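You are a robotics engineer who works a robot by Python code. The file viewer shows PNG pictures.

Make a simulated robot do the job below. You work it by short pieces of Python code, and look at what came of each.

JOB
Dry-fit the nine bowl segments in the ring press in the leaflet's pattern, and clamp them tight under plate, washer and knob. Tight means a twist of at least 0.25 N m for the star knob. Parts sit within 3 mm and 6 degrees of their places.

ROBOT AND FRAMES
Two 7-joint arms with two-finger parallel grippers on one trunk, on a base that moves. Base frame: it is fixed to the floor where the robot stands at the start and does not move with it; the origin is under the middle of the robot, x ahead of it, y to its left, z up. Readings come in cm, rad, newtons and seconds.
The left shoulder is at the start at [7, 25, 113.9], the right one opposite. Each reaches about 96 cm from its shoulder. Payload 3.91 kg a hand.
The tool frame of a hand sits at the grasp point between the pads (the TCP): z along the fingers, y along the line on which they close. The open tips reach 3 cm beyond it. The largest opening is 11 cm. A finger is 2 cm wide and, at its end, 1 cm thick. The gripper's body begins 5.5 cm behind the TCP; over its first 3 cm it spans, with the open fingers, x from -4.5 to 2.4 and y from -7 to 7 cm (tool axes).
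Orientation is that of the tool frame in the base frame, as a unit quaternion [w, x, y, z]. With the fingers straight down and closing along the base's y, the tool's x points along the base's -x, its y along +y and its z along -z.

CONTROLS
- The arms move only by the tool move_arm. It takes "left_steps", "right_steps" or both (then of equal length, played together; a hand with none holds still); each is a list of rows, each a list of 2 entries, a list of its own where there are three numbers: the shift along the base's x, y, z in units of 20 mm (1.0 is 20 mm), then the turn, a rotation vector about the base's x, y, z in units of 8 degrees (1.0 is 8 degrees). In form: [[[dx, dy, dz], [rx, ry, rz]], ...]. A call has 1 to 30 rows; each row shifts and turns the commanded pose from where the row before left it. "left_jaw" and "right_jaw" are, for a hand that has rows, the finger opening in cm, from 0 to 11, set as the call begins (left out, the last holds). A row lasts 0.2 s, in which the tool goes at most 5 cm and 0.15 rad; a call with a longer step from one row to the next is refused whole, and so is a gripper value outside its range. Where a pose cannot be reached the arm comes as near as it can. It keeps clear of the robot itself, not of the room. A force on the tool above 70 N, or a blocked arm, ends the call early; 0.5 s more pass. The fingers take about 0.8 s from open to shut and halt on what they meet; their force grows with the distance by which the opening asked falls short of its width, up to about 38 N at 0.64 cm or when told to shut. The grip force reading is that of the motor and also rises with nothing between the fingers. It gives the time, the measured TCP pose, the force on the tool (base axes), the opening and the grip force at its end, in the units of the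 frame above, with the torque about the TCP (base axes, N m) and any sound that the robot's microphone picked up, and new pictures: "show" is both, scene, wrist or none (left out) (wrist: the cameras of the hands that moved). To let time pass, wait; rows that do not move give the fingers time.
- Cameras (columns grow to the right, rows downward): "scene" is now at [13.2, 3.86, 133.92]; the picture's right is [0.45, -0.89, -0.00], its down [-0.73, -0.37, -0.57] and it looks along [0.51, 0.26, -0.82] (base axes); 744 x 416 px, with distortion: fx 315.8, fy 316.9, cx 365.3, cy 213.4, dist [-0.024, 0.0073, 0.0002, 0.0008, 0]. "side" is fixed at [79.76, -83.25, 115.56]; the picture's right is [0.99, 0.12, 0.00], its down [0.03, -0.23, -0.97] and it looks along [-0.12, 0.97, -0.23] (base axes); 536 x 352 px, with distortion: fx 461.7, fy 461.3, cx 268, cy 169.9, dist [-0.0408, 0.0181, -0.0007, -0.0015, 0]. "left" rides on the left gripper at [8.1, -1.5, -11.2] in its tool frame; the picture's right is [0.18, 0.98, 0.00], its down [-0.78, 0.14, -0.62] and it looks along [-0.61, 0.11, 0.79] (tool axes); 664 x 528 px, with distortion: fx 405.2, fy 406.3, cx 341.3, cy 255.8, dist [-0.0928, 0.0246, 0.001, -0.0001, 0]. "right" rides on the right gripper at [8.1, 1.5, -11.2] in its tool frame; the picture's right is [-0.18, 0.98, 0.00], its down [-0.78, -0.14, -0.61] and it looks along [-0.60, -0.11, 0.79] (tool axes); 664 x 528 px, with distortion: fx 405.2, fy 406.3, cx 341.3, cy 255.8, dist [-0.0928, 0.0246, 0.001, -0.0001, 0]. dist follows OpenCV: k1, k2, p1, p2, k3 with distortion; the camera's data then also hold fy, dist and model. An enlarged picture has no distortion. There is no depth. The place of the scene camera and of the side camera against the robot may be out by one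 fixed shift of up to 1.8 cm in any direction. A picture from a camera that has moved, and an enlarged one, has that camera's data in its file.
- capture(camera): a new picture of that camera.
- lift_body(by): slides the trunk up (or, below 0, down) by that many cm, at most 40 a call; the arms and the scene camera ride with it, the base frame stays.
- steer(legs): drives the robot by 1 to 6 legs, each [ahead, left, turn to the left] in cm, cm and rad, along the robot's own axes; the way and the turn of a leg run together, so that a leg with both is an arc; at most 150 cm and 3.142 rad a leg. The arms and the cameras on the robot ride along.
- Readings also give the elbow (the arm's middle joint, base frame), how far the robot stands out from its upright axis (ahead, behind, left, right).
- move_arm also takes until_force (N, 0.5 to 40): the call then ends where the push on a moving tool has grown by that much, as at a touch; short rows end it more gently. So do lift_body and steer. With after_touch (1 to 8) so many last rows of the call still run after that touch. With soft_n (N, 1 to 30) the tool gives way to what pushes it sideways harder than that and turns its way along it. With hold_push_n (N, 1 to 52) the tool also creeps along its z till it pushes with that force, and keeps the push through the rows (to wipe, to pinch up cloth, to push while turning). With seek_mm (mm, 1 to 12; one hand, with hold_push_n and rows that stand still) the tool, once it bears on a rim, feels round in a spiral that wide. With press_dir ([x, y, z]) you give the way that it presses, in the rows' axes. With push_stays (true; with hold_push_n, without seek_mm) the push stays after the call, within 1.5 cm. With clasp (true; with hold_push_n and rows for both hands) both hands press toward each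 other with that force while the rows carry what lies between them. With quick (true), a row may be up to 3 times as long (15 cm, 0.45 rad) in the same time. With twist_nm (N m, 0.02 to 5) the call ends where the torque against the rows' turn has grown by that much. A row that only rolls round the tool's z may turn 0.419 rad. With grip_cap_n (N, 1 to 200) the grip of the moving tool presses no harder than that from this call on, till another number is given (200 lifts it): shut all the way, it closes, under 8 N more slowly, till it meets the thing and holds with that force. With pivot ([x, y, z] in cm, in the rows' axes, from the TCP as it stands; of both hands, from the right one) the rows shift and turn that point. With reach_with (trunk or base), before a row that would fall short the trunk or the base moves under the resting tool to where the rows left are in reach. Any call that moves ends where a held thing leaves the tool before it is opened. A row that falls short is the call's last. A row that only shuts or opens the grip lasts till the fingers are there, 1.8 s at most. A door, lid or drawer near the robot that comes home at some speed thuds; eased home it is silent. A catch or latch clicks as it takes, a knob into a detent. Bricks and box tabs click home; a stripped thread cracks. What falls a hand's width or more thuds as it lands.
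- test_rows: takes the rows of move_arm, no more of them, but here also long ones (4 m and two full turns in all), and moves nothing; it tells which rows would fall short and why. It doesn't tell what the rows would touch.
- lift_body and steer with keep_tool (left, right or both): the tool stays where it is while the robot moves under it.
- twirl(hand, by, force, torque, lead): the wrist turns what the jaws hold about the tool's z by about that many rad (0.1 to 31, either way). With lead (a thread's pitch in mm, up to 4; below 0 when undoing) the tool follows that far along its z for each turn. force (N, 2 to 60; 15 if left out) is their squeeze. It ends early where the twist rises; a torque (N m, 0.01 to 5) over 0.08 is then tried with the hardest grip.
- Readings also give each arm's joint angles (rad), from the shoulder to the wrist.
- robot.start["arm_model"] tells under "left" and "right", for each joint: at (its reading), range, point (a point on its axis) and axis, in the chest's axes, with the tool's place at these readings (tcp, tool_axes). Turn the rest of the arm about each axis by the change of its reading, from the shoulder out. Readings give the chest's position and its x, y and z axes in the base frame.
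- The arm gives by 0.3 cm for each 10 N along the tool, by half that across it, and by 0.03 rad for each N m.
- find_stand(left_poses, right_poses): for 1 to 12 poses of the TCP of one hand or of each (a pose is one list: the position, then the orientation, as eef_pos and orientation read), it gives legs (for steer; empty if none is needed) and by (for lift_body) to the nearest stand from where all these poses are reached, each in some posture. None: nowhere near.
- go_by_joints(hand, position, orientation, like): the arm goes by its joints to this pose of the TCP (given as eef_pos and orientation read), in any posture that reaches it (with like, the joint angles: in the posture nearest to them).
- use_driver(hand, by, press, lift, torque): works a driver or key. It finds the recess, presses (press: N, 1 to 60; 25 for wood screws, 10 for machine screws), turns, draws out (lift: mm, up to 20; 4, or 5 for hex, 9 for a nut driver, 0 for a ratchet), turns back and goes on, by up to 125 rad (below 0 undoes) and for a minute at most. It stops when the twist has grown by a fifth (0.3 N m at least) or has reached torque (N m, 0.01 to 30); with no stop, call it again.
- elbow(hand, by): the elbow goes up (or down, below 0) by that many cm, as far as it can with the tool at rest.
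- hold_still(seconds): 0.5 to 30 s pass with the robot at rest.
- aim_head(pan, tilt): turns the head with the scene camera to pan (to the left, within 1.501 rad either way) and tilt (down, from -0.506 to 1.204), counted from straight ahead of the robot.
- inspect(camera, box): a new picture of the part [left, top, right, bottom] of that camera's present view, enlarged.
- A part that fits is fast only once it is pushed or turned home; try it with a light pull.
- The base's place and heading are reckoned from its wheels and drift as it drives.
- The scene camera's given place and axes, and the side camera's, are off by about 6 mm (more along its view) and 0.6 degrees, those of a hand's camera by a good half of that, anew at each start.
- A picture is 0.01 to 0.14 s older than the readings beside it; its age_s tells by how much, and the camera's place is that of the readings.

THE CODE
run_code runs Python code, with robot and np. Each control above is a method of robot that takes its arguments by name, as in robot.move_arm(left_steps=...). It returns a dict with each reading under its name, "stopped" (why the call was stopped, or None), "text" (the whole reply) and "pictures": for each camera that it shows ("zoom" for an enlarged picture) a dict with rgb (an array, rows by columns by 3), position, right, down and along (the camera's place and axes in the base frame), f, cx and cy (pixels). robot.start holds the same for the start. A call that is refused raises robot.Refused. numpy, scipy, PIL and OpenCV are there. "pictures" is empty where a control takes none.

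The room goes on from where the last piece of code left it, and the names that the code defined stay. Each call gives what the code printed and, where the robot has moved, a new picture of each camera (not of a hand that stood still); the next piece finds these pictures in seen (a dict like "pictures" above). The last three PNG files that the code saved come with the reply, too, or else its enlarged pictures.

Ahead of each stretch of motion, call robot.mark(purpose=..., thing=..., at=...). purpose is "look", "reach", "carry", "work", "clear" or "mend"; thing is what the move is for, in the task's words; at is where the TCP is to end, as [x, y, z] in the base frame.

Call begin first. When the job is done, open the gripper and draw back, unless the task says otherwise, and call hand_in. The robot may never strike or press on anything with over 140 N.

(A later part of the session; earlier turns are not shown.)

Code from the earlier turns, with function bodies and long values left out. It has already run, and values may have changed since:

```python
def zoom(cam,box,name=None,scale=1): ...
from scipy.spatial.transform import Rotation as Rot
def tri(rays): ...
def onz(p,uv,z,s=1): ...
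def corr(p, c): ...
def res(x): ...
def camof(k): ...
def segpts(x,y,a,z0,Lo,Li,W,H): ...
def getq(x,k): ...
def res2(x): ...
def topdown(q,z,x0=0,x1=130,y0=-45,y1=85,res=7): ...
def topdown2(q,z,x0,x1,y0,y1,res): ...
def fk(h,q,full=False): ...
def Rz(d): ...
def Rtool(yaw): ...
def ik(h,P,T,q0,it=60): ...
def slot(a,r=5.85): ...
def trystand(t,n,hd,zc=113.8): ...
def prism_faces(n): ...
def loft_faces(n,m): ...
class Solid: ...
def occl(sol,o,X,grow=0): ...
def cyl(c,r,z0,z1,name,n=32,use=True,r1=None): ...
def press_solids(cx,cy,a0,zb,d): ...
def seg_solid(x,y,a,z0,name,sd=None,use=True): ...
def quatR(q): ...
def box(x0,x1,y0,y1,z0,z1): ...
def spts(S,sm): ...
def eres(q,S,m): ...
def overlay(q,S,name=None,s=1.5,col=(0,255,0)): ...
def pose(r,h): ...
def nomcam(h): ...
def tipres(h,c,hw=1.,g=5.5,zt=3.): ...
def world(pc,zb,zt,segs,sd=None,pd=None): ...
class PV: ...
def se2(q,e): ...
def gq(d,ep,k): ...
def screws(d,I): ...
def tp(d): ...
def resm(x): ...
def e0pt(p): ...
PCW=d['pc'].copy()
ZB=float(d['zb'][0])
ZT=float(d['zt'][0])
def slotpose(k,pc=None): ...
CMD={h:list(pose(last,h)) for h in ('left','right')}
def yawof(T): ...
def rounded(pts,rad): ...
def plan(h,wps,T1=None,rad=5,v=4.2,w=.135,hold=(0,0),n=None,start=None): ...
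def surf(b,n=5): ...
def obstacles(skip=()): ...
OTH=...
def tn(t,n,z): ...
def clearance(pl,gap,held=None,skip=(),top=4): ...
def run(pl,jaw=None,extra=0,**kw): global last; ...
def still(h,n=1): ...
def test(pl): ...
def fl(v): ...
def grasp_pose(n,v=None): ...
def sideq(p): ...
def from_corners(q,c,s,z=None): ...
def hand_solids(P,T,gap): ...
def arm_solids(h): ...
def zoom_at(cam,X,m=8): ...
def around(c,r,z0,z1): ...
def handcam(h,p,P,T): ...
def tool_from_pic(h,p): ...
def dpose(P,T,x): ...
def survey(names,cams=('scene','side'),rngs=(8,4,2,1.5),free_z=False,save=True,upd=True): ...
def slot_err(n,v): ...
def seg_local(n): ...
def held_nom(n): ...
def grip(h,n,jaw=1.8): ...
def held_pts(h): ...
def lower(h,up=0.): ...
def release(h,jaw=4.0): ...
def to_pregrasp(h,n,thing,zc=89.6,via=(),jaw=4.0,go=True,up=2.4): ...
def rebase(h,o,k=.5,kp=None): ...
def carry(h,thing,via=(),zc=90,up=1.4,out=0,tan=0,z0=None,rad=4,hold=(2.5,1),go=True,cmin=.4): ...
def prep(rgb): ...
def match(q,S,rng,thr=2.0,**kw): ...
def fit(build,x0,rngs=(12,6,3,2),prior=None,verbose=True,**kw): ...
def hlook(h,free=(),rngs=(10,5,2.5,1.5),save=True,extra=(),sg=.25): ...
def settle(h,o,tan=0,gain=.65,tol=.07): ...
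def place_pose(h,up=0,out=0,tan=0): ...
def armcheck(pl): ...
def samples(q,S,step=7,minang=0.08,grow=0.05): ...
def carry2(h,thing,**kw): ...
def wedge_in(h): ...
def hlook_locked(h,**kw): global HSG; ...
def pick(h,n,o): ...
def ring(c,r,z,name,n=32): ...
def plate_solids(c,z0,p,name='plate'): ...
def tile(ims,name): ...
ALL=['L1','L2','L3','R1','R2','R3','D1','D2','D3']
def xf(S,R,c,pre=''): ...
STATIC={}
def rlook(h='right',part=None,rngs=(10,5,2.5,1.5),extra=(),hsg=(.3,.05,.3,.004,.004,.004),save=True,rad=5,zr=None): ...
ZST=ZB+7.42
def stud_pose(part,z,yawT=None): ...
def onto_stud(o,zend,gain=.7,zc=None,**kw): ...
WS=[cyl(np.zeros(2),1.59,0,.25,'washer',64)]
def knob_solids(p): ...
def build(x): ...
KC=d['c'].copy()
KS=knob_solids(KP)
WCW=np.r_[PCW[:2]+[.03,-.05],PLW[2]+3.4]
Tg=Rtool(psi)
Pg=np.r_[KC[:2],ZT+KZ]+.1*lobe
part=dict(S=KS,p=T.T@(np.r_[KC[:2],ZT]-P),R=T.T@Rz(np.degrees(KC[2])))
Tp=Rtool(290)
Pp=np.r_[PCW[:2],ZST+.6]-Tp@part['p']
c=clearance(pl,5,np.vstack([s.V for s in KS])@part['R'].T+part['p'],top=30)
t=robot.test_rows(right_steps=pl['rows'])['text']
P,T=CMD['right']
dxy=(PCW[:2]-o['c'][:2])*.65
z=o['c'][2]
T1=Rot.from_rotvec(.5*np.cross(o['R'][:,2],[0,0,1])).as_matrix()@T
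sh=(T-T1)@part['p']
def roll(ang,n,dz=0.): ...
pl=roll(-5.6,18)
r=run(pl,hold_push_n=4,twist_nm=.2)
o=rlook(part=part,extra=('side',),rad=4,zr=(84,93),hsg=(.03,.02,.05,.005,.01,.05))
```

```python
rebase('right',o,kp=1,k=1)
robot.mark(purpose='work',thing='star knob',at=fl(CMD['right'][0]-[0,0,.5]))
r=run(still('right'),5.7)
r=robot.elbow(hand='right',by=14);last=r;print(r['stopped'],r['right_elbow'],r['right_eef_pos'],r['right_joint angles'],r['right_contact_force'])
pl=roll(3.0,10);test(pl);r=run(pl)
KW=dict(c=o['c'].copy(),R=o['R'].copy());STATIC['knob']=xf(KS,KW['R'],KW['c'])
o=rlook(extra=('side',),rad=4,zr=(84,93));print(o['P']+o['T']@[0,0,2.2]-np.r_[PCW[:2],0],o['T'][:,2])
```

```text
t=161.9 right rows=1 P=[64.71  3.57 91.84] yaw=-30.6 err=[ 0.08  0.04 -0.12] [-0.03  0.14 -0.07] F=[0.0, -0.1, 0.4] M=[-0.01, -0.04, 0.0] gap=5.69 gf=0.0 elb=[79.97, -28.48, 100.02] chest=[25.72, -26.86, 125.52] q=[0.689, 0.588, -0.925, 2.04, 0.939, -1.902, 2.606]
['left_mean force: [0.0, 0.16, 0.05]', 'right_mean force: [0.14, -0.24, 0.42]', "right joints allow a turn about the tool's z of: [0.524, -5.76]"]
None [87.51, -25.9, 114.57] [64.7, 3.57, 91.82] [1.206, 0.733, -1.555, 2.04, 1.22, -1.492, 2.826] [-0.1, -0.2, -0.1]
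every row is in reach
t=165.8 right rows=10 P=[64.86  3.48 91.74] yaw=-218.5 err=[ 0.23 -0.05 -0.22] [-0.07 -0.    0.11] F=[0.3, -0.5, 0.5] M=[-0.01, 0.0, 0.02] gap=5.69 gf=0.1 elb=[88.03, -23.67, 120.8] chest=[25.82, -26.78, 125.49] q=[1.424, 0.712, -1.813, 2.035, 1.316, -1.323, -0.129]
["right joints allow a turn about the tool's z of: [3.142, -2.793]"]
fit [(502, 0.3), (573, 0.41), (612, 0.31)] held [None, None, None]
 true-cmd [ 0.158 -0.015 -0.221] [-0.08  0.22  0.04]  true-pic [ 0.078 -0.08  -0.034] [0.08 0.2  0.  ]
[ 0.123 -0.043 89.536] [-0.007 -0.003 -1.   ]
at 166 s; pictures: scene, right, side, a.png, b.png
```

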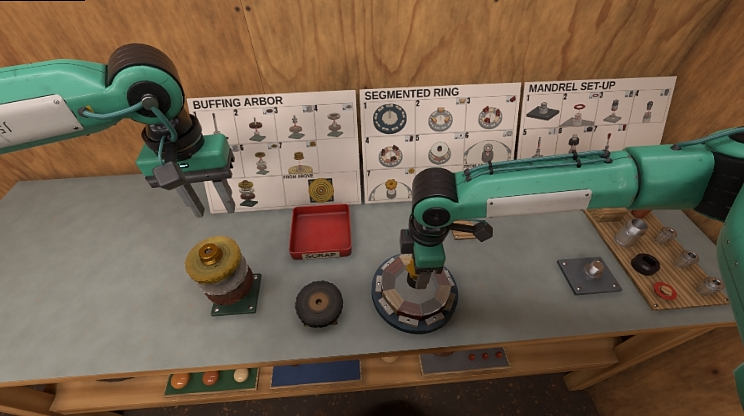

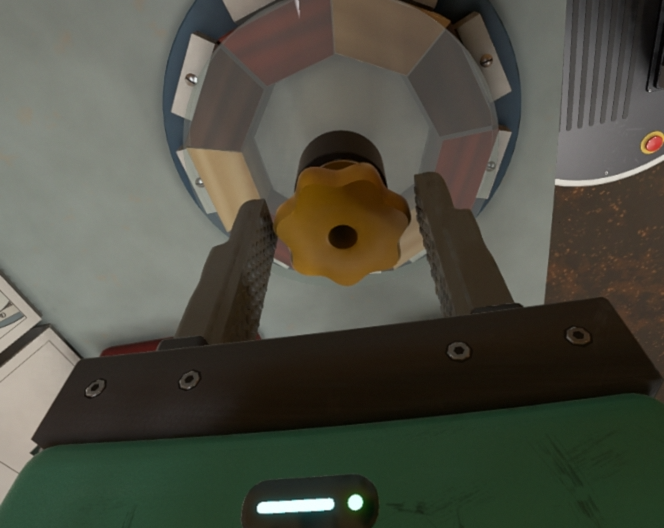

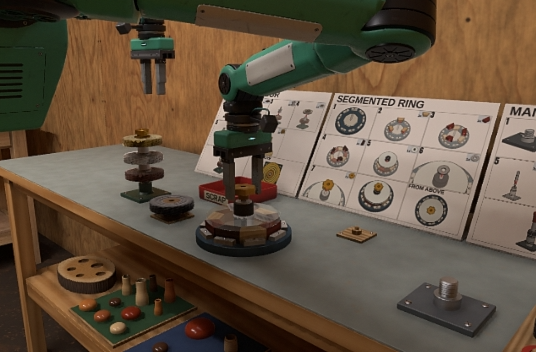

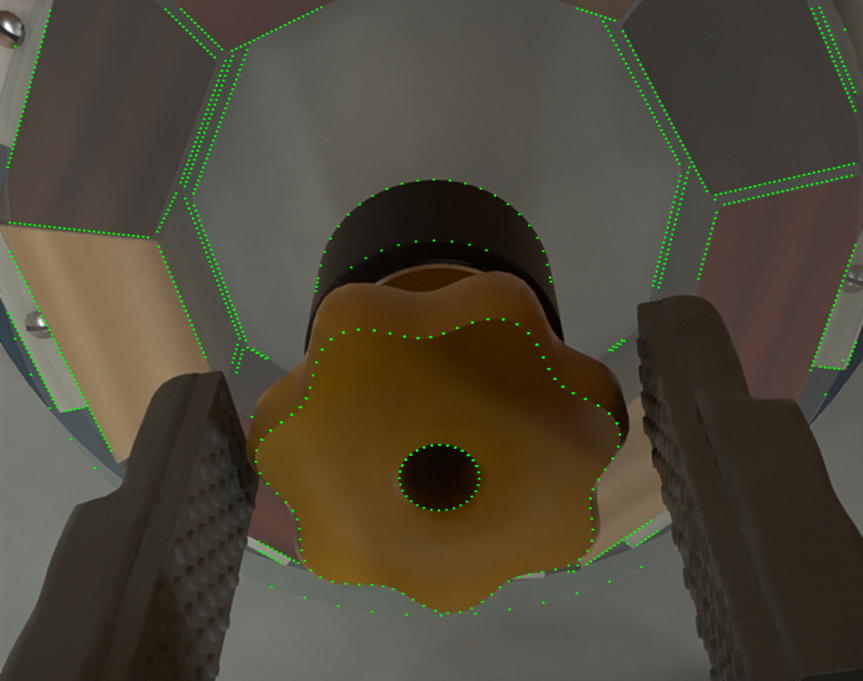

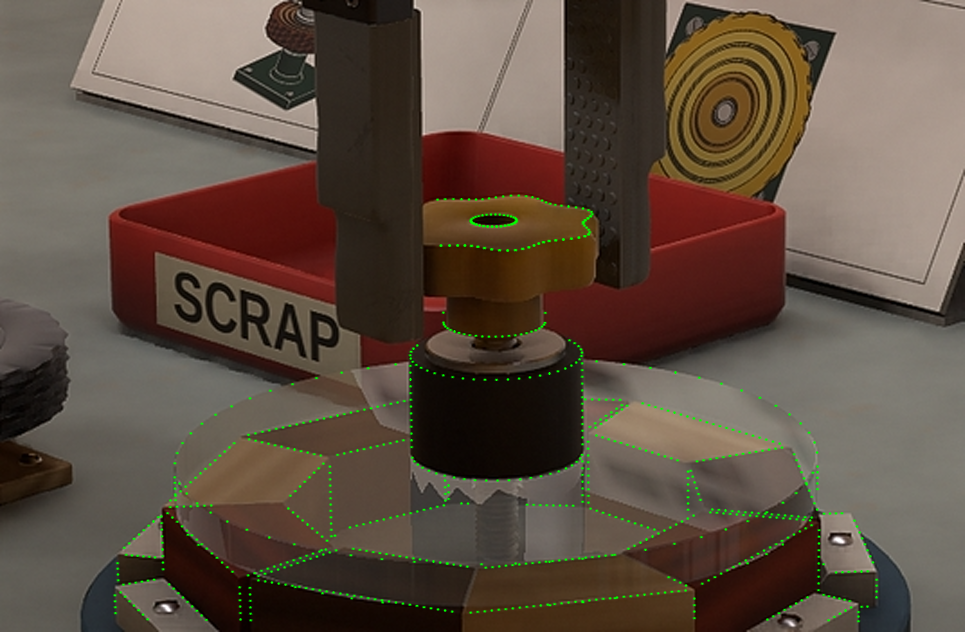

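```python
robot.mark(purpose='work',thing='star knob',at=fl(o['P']-[0,0,.5]))
r=robot.twirl(hand='right',by=25,force=15,torque=.4,lead=1.5);last=r;print(r['text'])
def knobfit(z0,save=True,cams=('side','right')):
    Q=[];
    for c in cams:
        if c=='right':
            STATIC['knob']=[cyl(PCW,2.7,87.6,90.6,'k',14,False)];oo=rlook(save=False);Q.append(handcam('right',zoom('right',[250,140,440,300]),oo['P'],oo['T']));knobfit.o=oo
        else: Q.append(zoom_at(c,around(PCW,3,86,91)))
    Hs=arm_solids('right');best=None
    def build(x): return [(q,xf(KS,Rz(np.degrees(x[3])),x[:3])+Hs) for q in Q]
    for a in np.radians(np.arange(0,51,8.5)):
        x0=np.r_[PCW[:2],z0,a];x=fit(build,x0,(12,6,3),prior=lambda x:(x-x0)/[.05,.05,.3,1],verbose=False)
        sc=sum(np.exp(-eres(q,S,match(q,S,3))**2).sum() for q,S in build(x))
        if best is None or sc>best[0]:best=(sc,x)
    x=best[1];print('knob off (mm)',((x[:2]-PCW[:2])*10).round(2),'z',x[2].round(3),'phase',round(np.degrees(x[3])%(360/7),1))
    if save: tile([overlay(*b,s=1.3) for b in build(x)],'a.png');overlay(Q[0],[],'b.png',2)
    return x
CMD['right']=list(pose(last,'right'));kx=knobfit(87.7)
```

```text
time: 220.0
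left_eef_pos: [38.02, 27.14, 109.82]
left_orientation: [0.001, -0.501, 0.866, -0.003]
left_contact_force: [0.4, -0.1, -0.7]
left_mean force: [0.02, 0.01, 0.48]
left_ft_torque: [0.01, 0.01, -0.03]
left_finger_gap: 3.99
left_finger_force: 0.0
left_joint angles: [1.745, 0.843, -1.691, 2.007, -1.461, 1.525, -1.909]
left_elbow: [1.11, 31.66, 129.91]
right_eef_pos: [64.64, 3.71, 91.5]
right_orientation: [0.01, 0.847, -0.531, 0.005]
right_contact_force: [0.6, 0.1, 0.7]
right_mean force: [0.19, -0.22, -0.24]
right_ft_torque: [0.04, 0.0, 0.01]
right_finger_gap: 7.02
right_finger_force: 0.1
right_joint angles: [0.894, 0.672, -1.182, 2.023, 1.086, -1.742, 0.159]
right_elbow: [84.15, -27.55, 105.7]
trunk travel left (down, up): [-69.1, 24.9]
robot x, y, heading: [25.14, -27.05, 0.971]
stands out: [57.1, 29.0, 60.8, 56.3]
chest position: [25.8, -26.8, 125.5]
chest axes: [[0.5642, 0.8256, -0.0037], [-0.8256, 0.5642, -0.0003], [0.0019, 0.0032, 1.0]]
head pan, tilt: [-0.099, 0.85]
fingers rolled: 19.879
strokes: 9
stopped: the twist at the wrist rose to the torque asked for
fit [(320, 0.25), (375, 0.26)] held [None, None]
 true-cmd [ 0.039 -0.132  0.03 ] [0.06 0.17 0.  ]  true-pic [ 0.013 -0.017 -0.029] [-0.07  0.14  0.06]
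knob off (mm) [0.02 0.06] z 87.702 phase 13.5
at 220 s; pictures: scene, right, side, a.png, b.png
```

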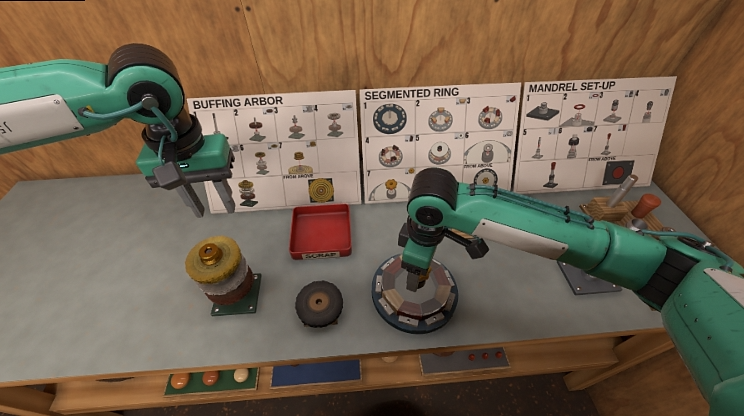

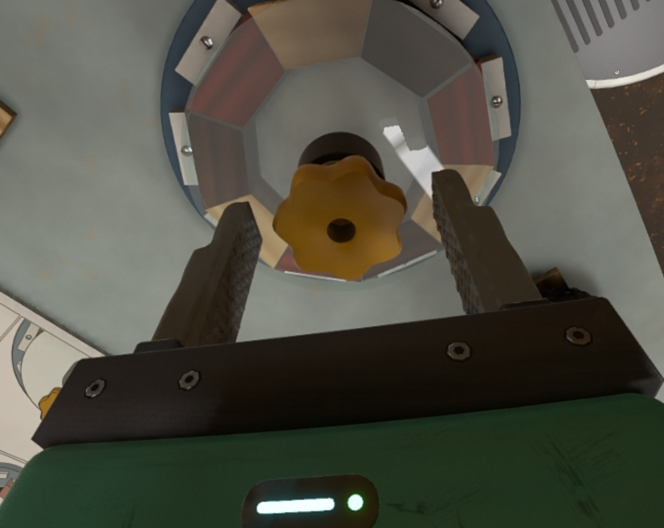

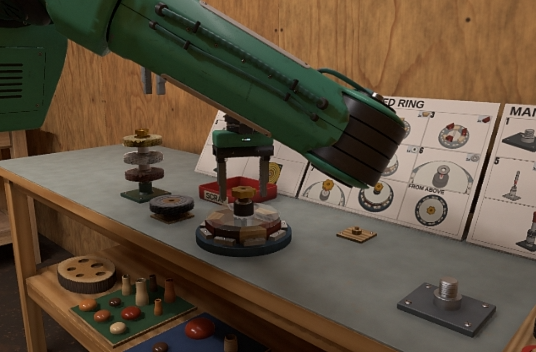

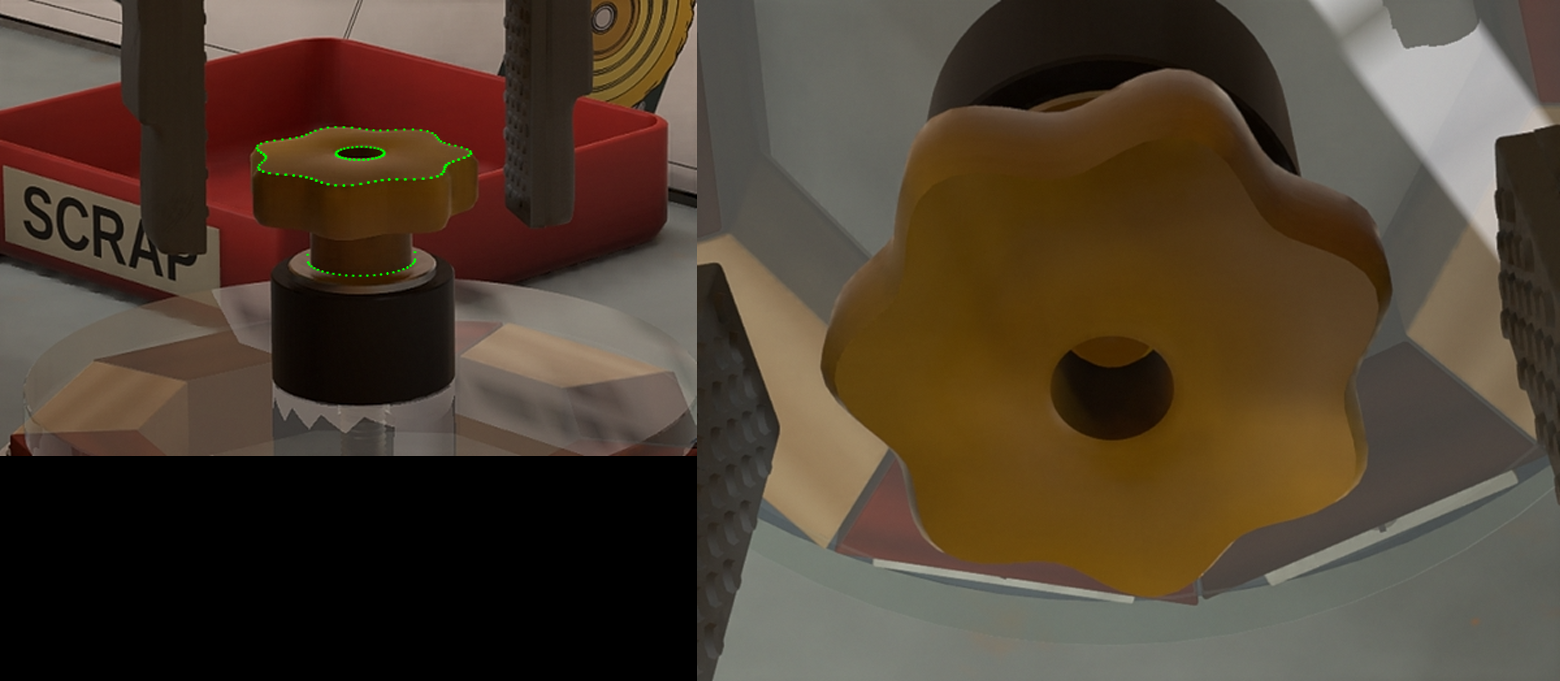

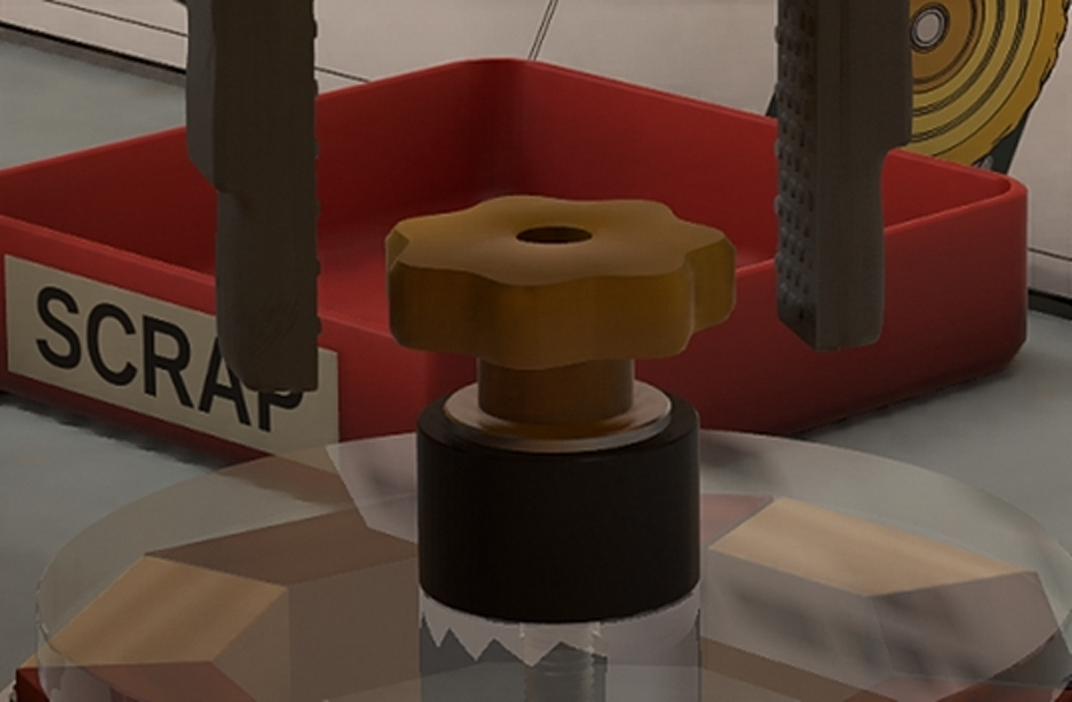

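```python
rebase('right',knobfit.o,kp=1,k=1);P0=CMD['right'][0];end=np.array([74,-10,108.])
pl=plan('right',[P0+[0,0,8],end],Rtool(95),rad=4,hold=(4,0));test(pl)
robot.mark(purpose='clear',thing='star knob',at=fl(end));r=run(pl)
kx2=knobfit(87.7,save=False,cams=('side','scene'))
_w=world
def world(*a,**k): return _w(*a,**k)+[cyl(PCW,2.05,85,87.7,'hubx',16,False),cyl(PCW,2.65,88.5,90.2,'kx',16,False)]
survey(ALL,free_z=True,save=False,rngs=(3,2,1.5));world=_w
overlay(zoom_at('scene',around(PCW,7,ZB-1,ZB+6)),[],'a.png',1.4);overlay(zoom_at('side',around(PCW,8,ZT,91)),[],'b.png',2)
a0=np.asarray(robot.start['pictures']['side']['rgb']).astype(np.uint8);a1=np.asarray(robot.capture(camera='side')['pictures']['side']['rgb']).astype(np.uint8);tile([a0,a1],'c.png')
```

```text
every row is in reach
t=222.9 right rows=9 P=[ 74.12  -9.94 107.9 ] yaw=-264.4 err=[ 0.12  0.06 -0.1 ] [ 0.08 -0.08  0.59] F=[-0.5, -1.2, 0.2] M=[-0.02, 0.04, 0.01] gap=7.02 gf=0.0 elb=[89.11, -43.28, 119.43] chest=[25.74, -26.78, 125.65] q=[1.112, 1.18, -1.0, 2.318, 1.536, -1.785, 0.389]
["right joints allow a turn about the tool's z of: [2.618, -3.316]"]
knob off (mm) [ 0.06 -0.18] z 87.708 phase 13.7
fit [(574, 0.09), (573, 0.16)] held [None, None]
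L1 [67.193 -1.831  5.141 81.647] moved [ 0.01 -0.   -0.02] -0.0 slot err: rad 0.59 mm, tan 0.72 mm, z -0.21 mm, yaw -0.11 deg
L2 [58.784  4.041  3.05  81.671] moved [-0.   -0.01  0.  ] 0.0 slot err: rad -0.11 mm, tan 0.56 mm, z 0.02 mm, yaw 0.09 deg
L3 [68.037  8.449  0.953 81.644] moved [-0.02  0.03 -0.02] -0.4 slot err: rad 0.66 mm, tan 0.69 mm, z -0.25 mm, yaw -0.04 deg
R1 [59.749  0.182  3.75  81.664] moved [-0.   -0.01  0.  ] 0.0 slot err: rad 0.49 mm, tan -0.16 mm, z -0.05 mm, yaw 0.19 deg
R2 [64.141  9.475  1.647 81.659] moved [ 0.05 -0.   -0.01] -0.3 slot err: rad 0.56 mm, tan 0.23 mm, z -0.10 mm, yaw -0.30 deg
R3 [69.984  1.031  5.839 81.65 ] moved [ 0.01  0.01 -0.02] -0.3 slot err: rad 0.09 mm, tan 0.10 mm, z -0.19 mm, yaw -0.09 deg
D1 [63.223 -2.118 -1.841 81.657] moved [ 0.   -0.01 -0.01] -0.1 slot err: rad -0.52 mm, tan 1.27 mm, z -0.12 mm, yaw -0.15 deg
D2 [60.497  7.748  2.349 81.669] moved [0.08 0.01 0.02] -0.3 slot err: rad 0.10 mm, tan 0.00 mm, z -0.00 mm, yaw -0.05 deg
D3 [70.36   5.125  0.25  81.671] moved [ 0.   -0.01 -0.01] -0.2 slot err: rad 0.34 mm, tan 0.80 mm, z 0.02 mm, yaw -0.31 deg
at 223 s; pictures: scene, right, side, a.png, b.png, c.png
```

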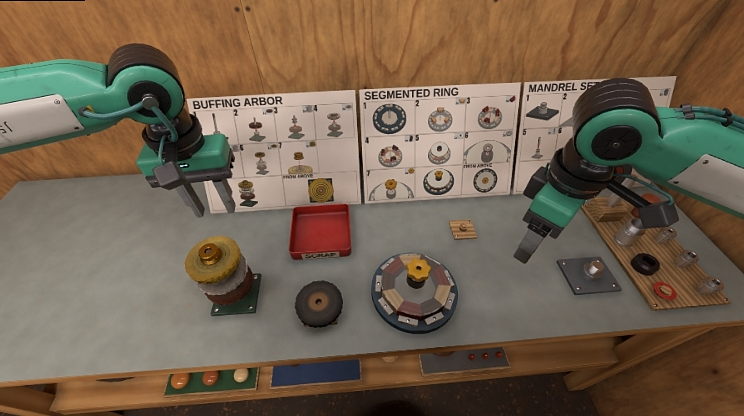

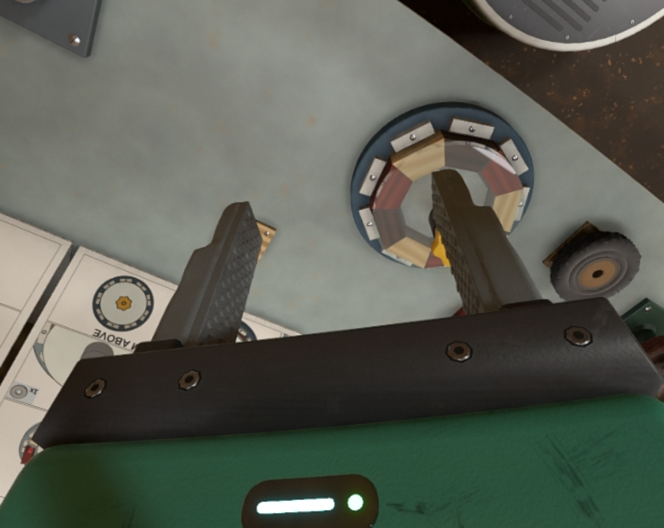

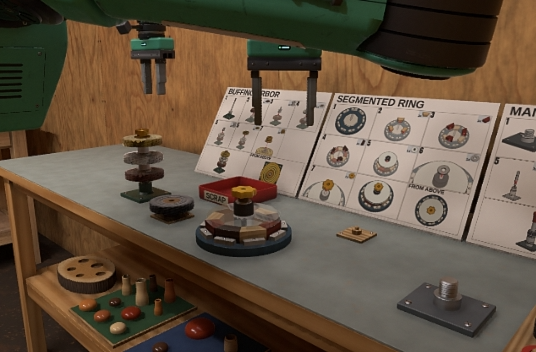

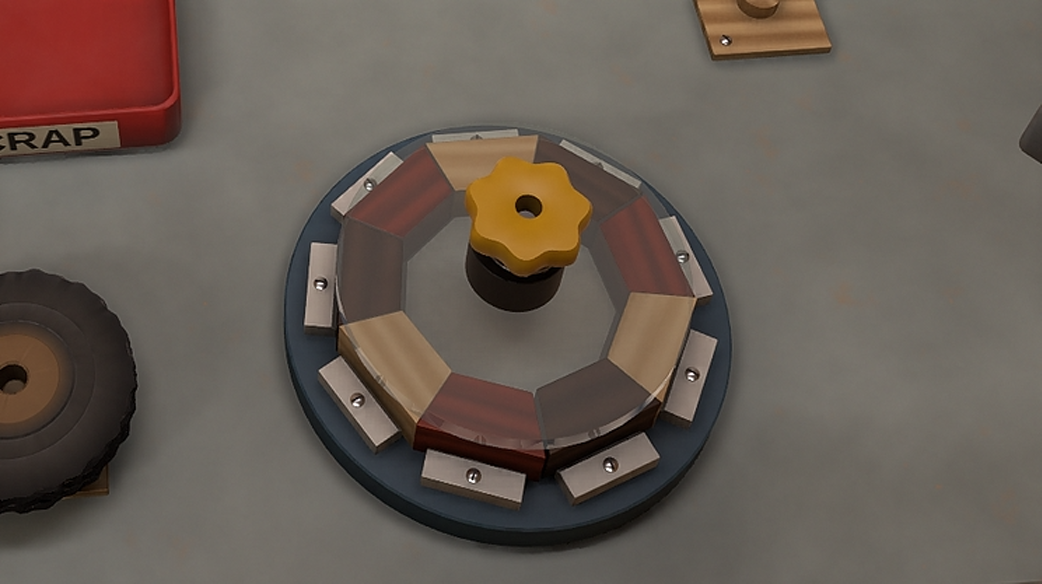

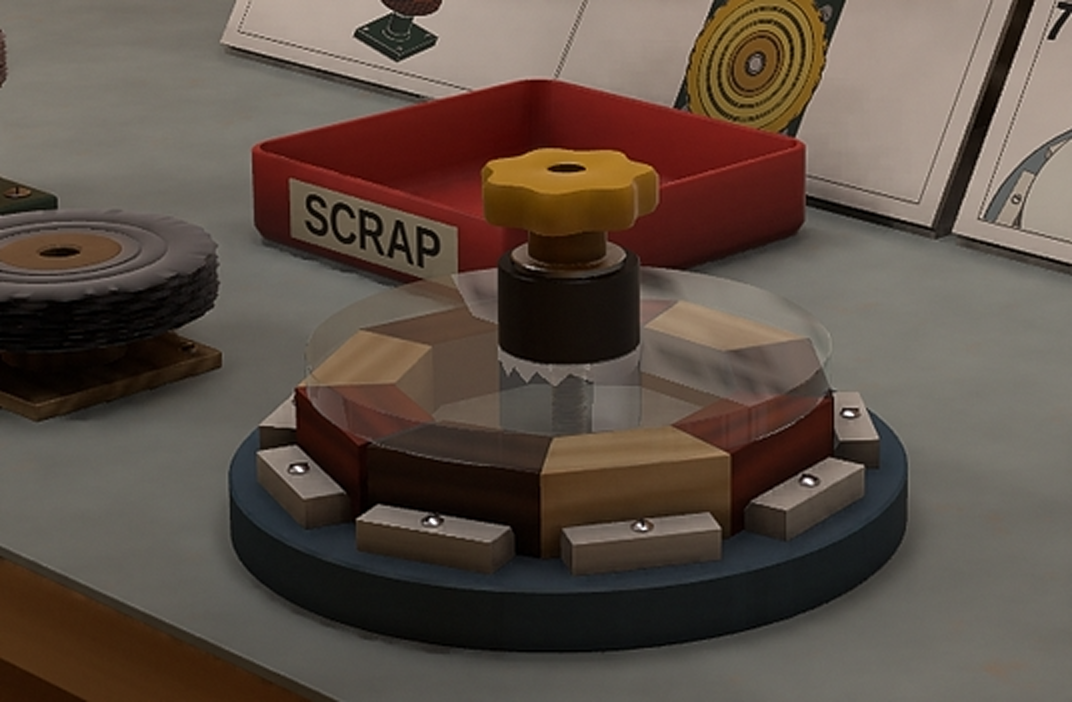

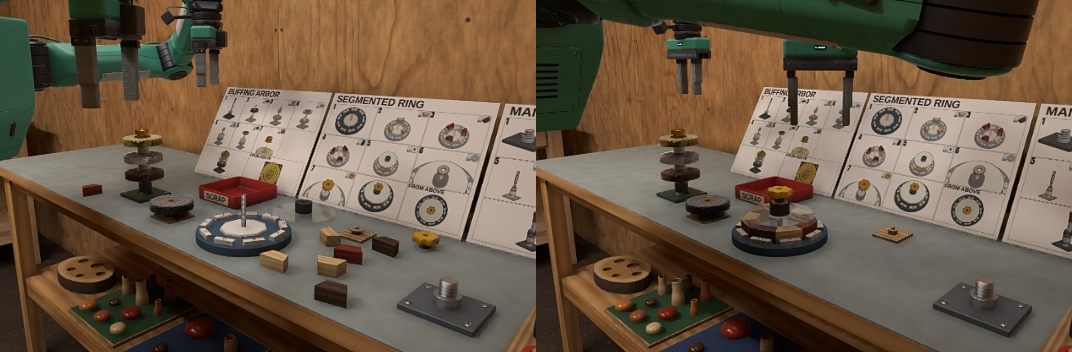

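Request:
hand_in()

```text
Handed in.
```

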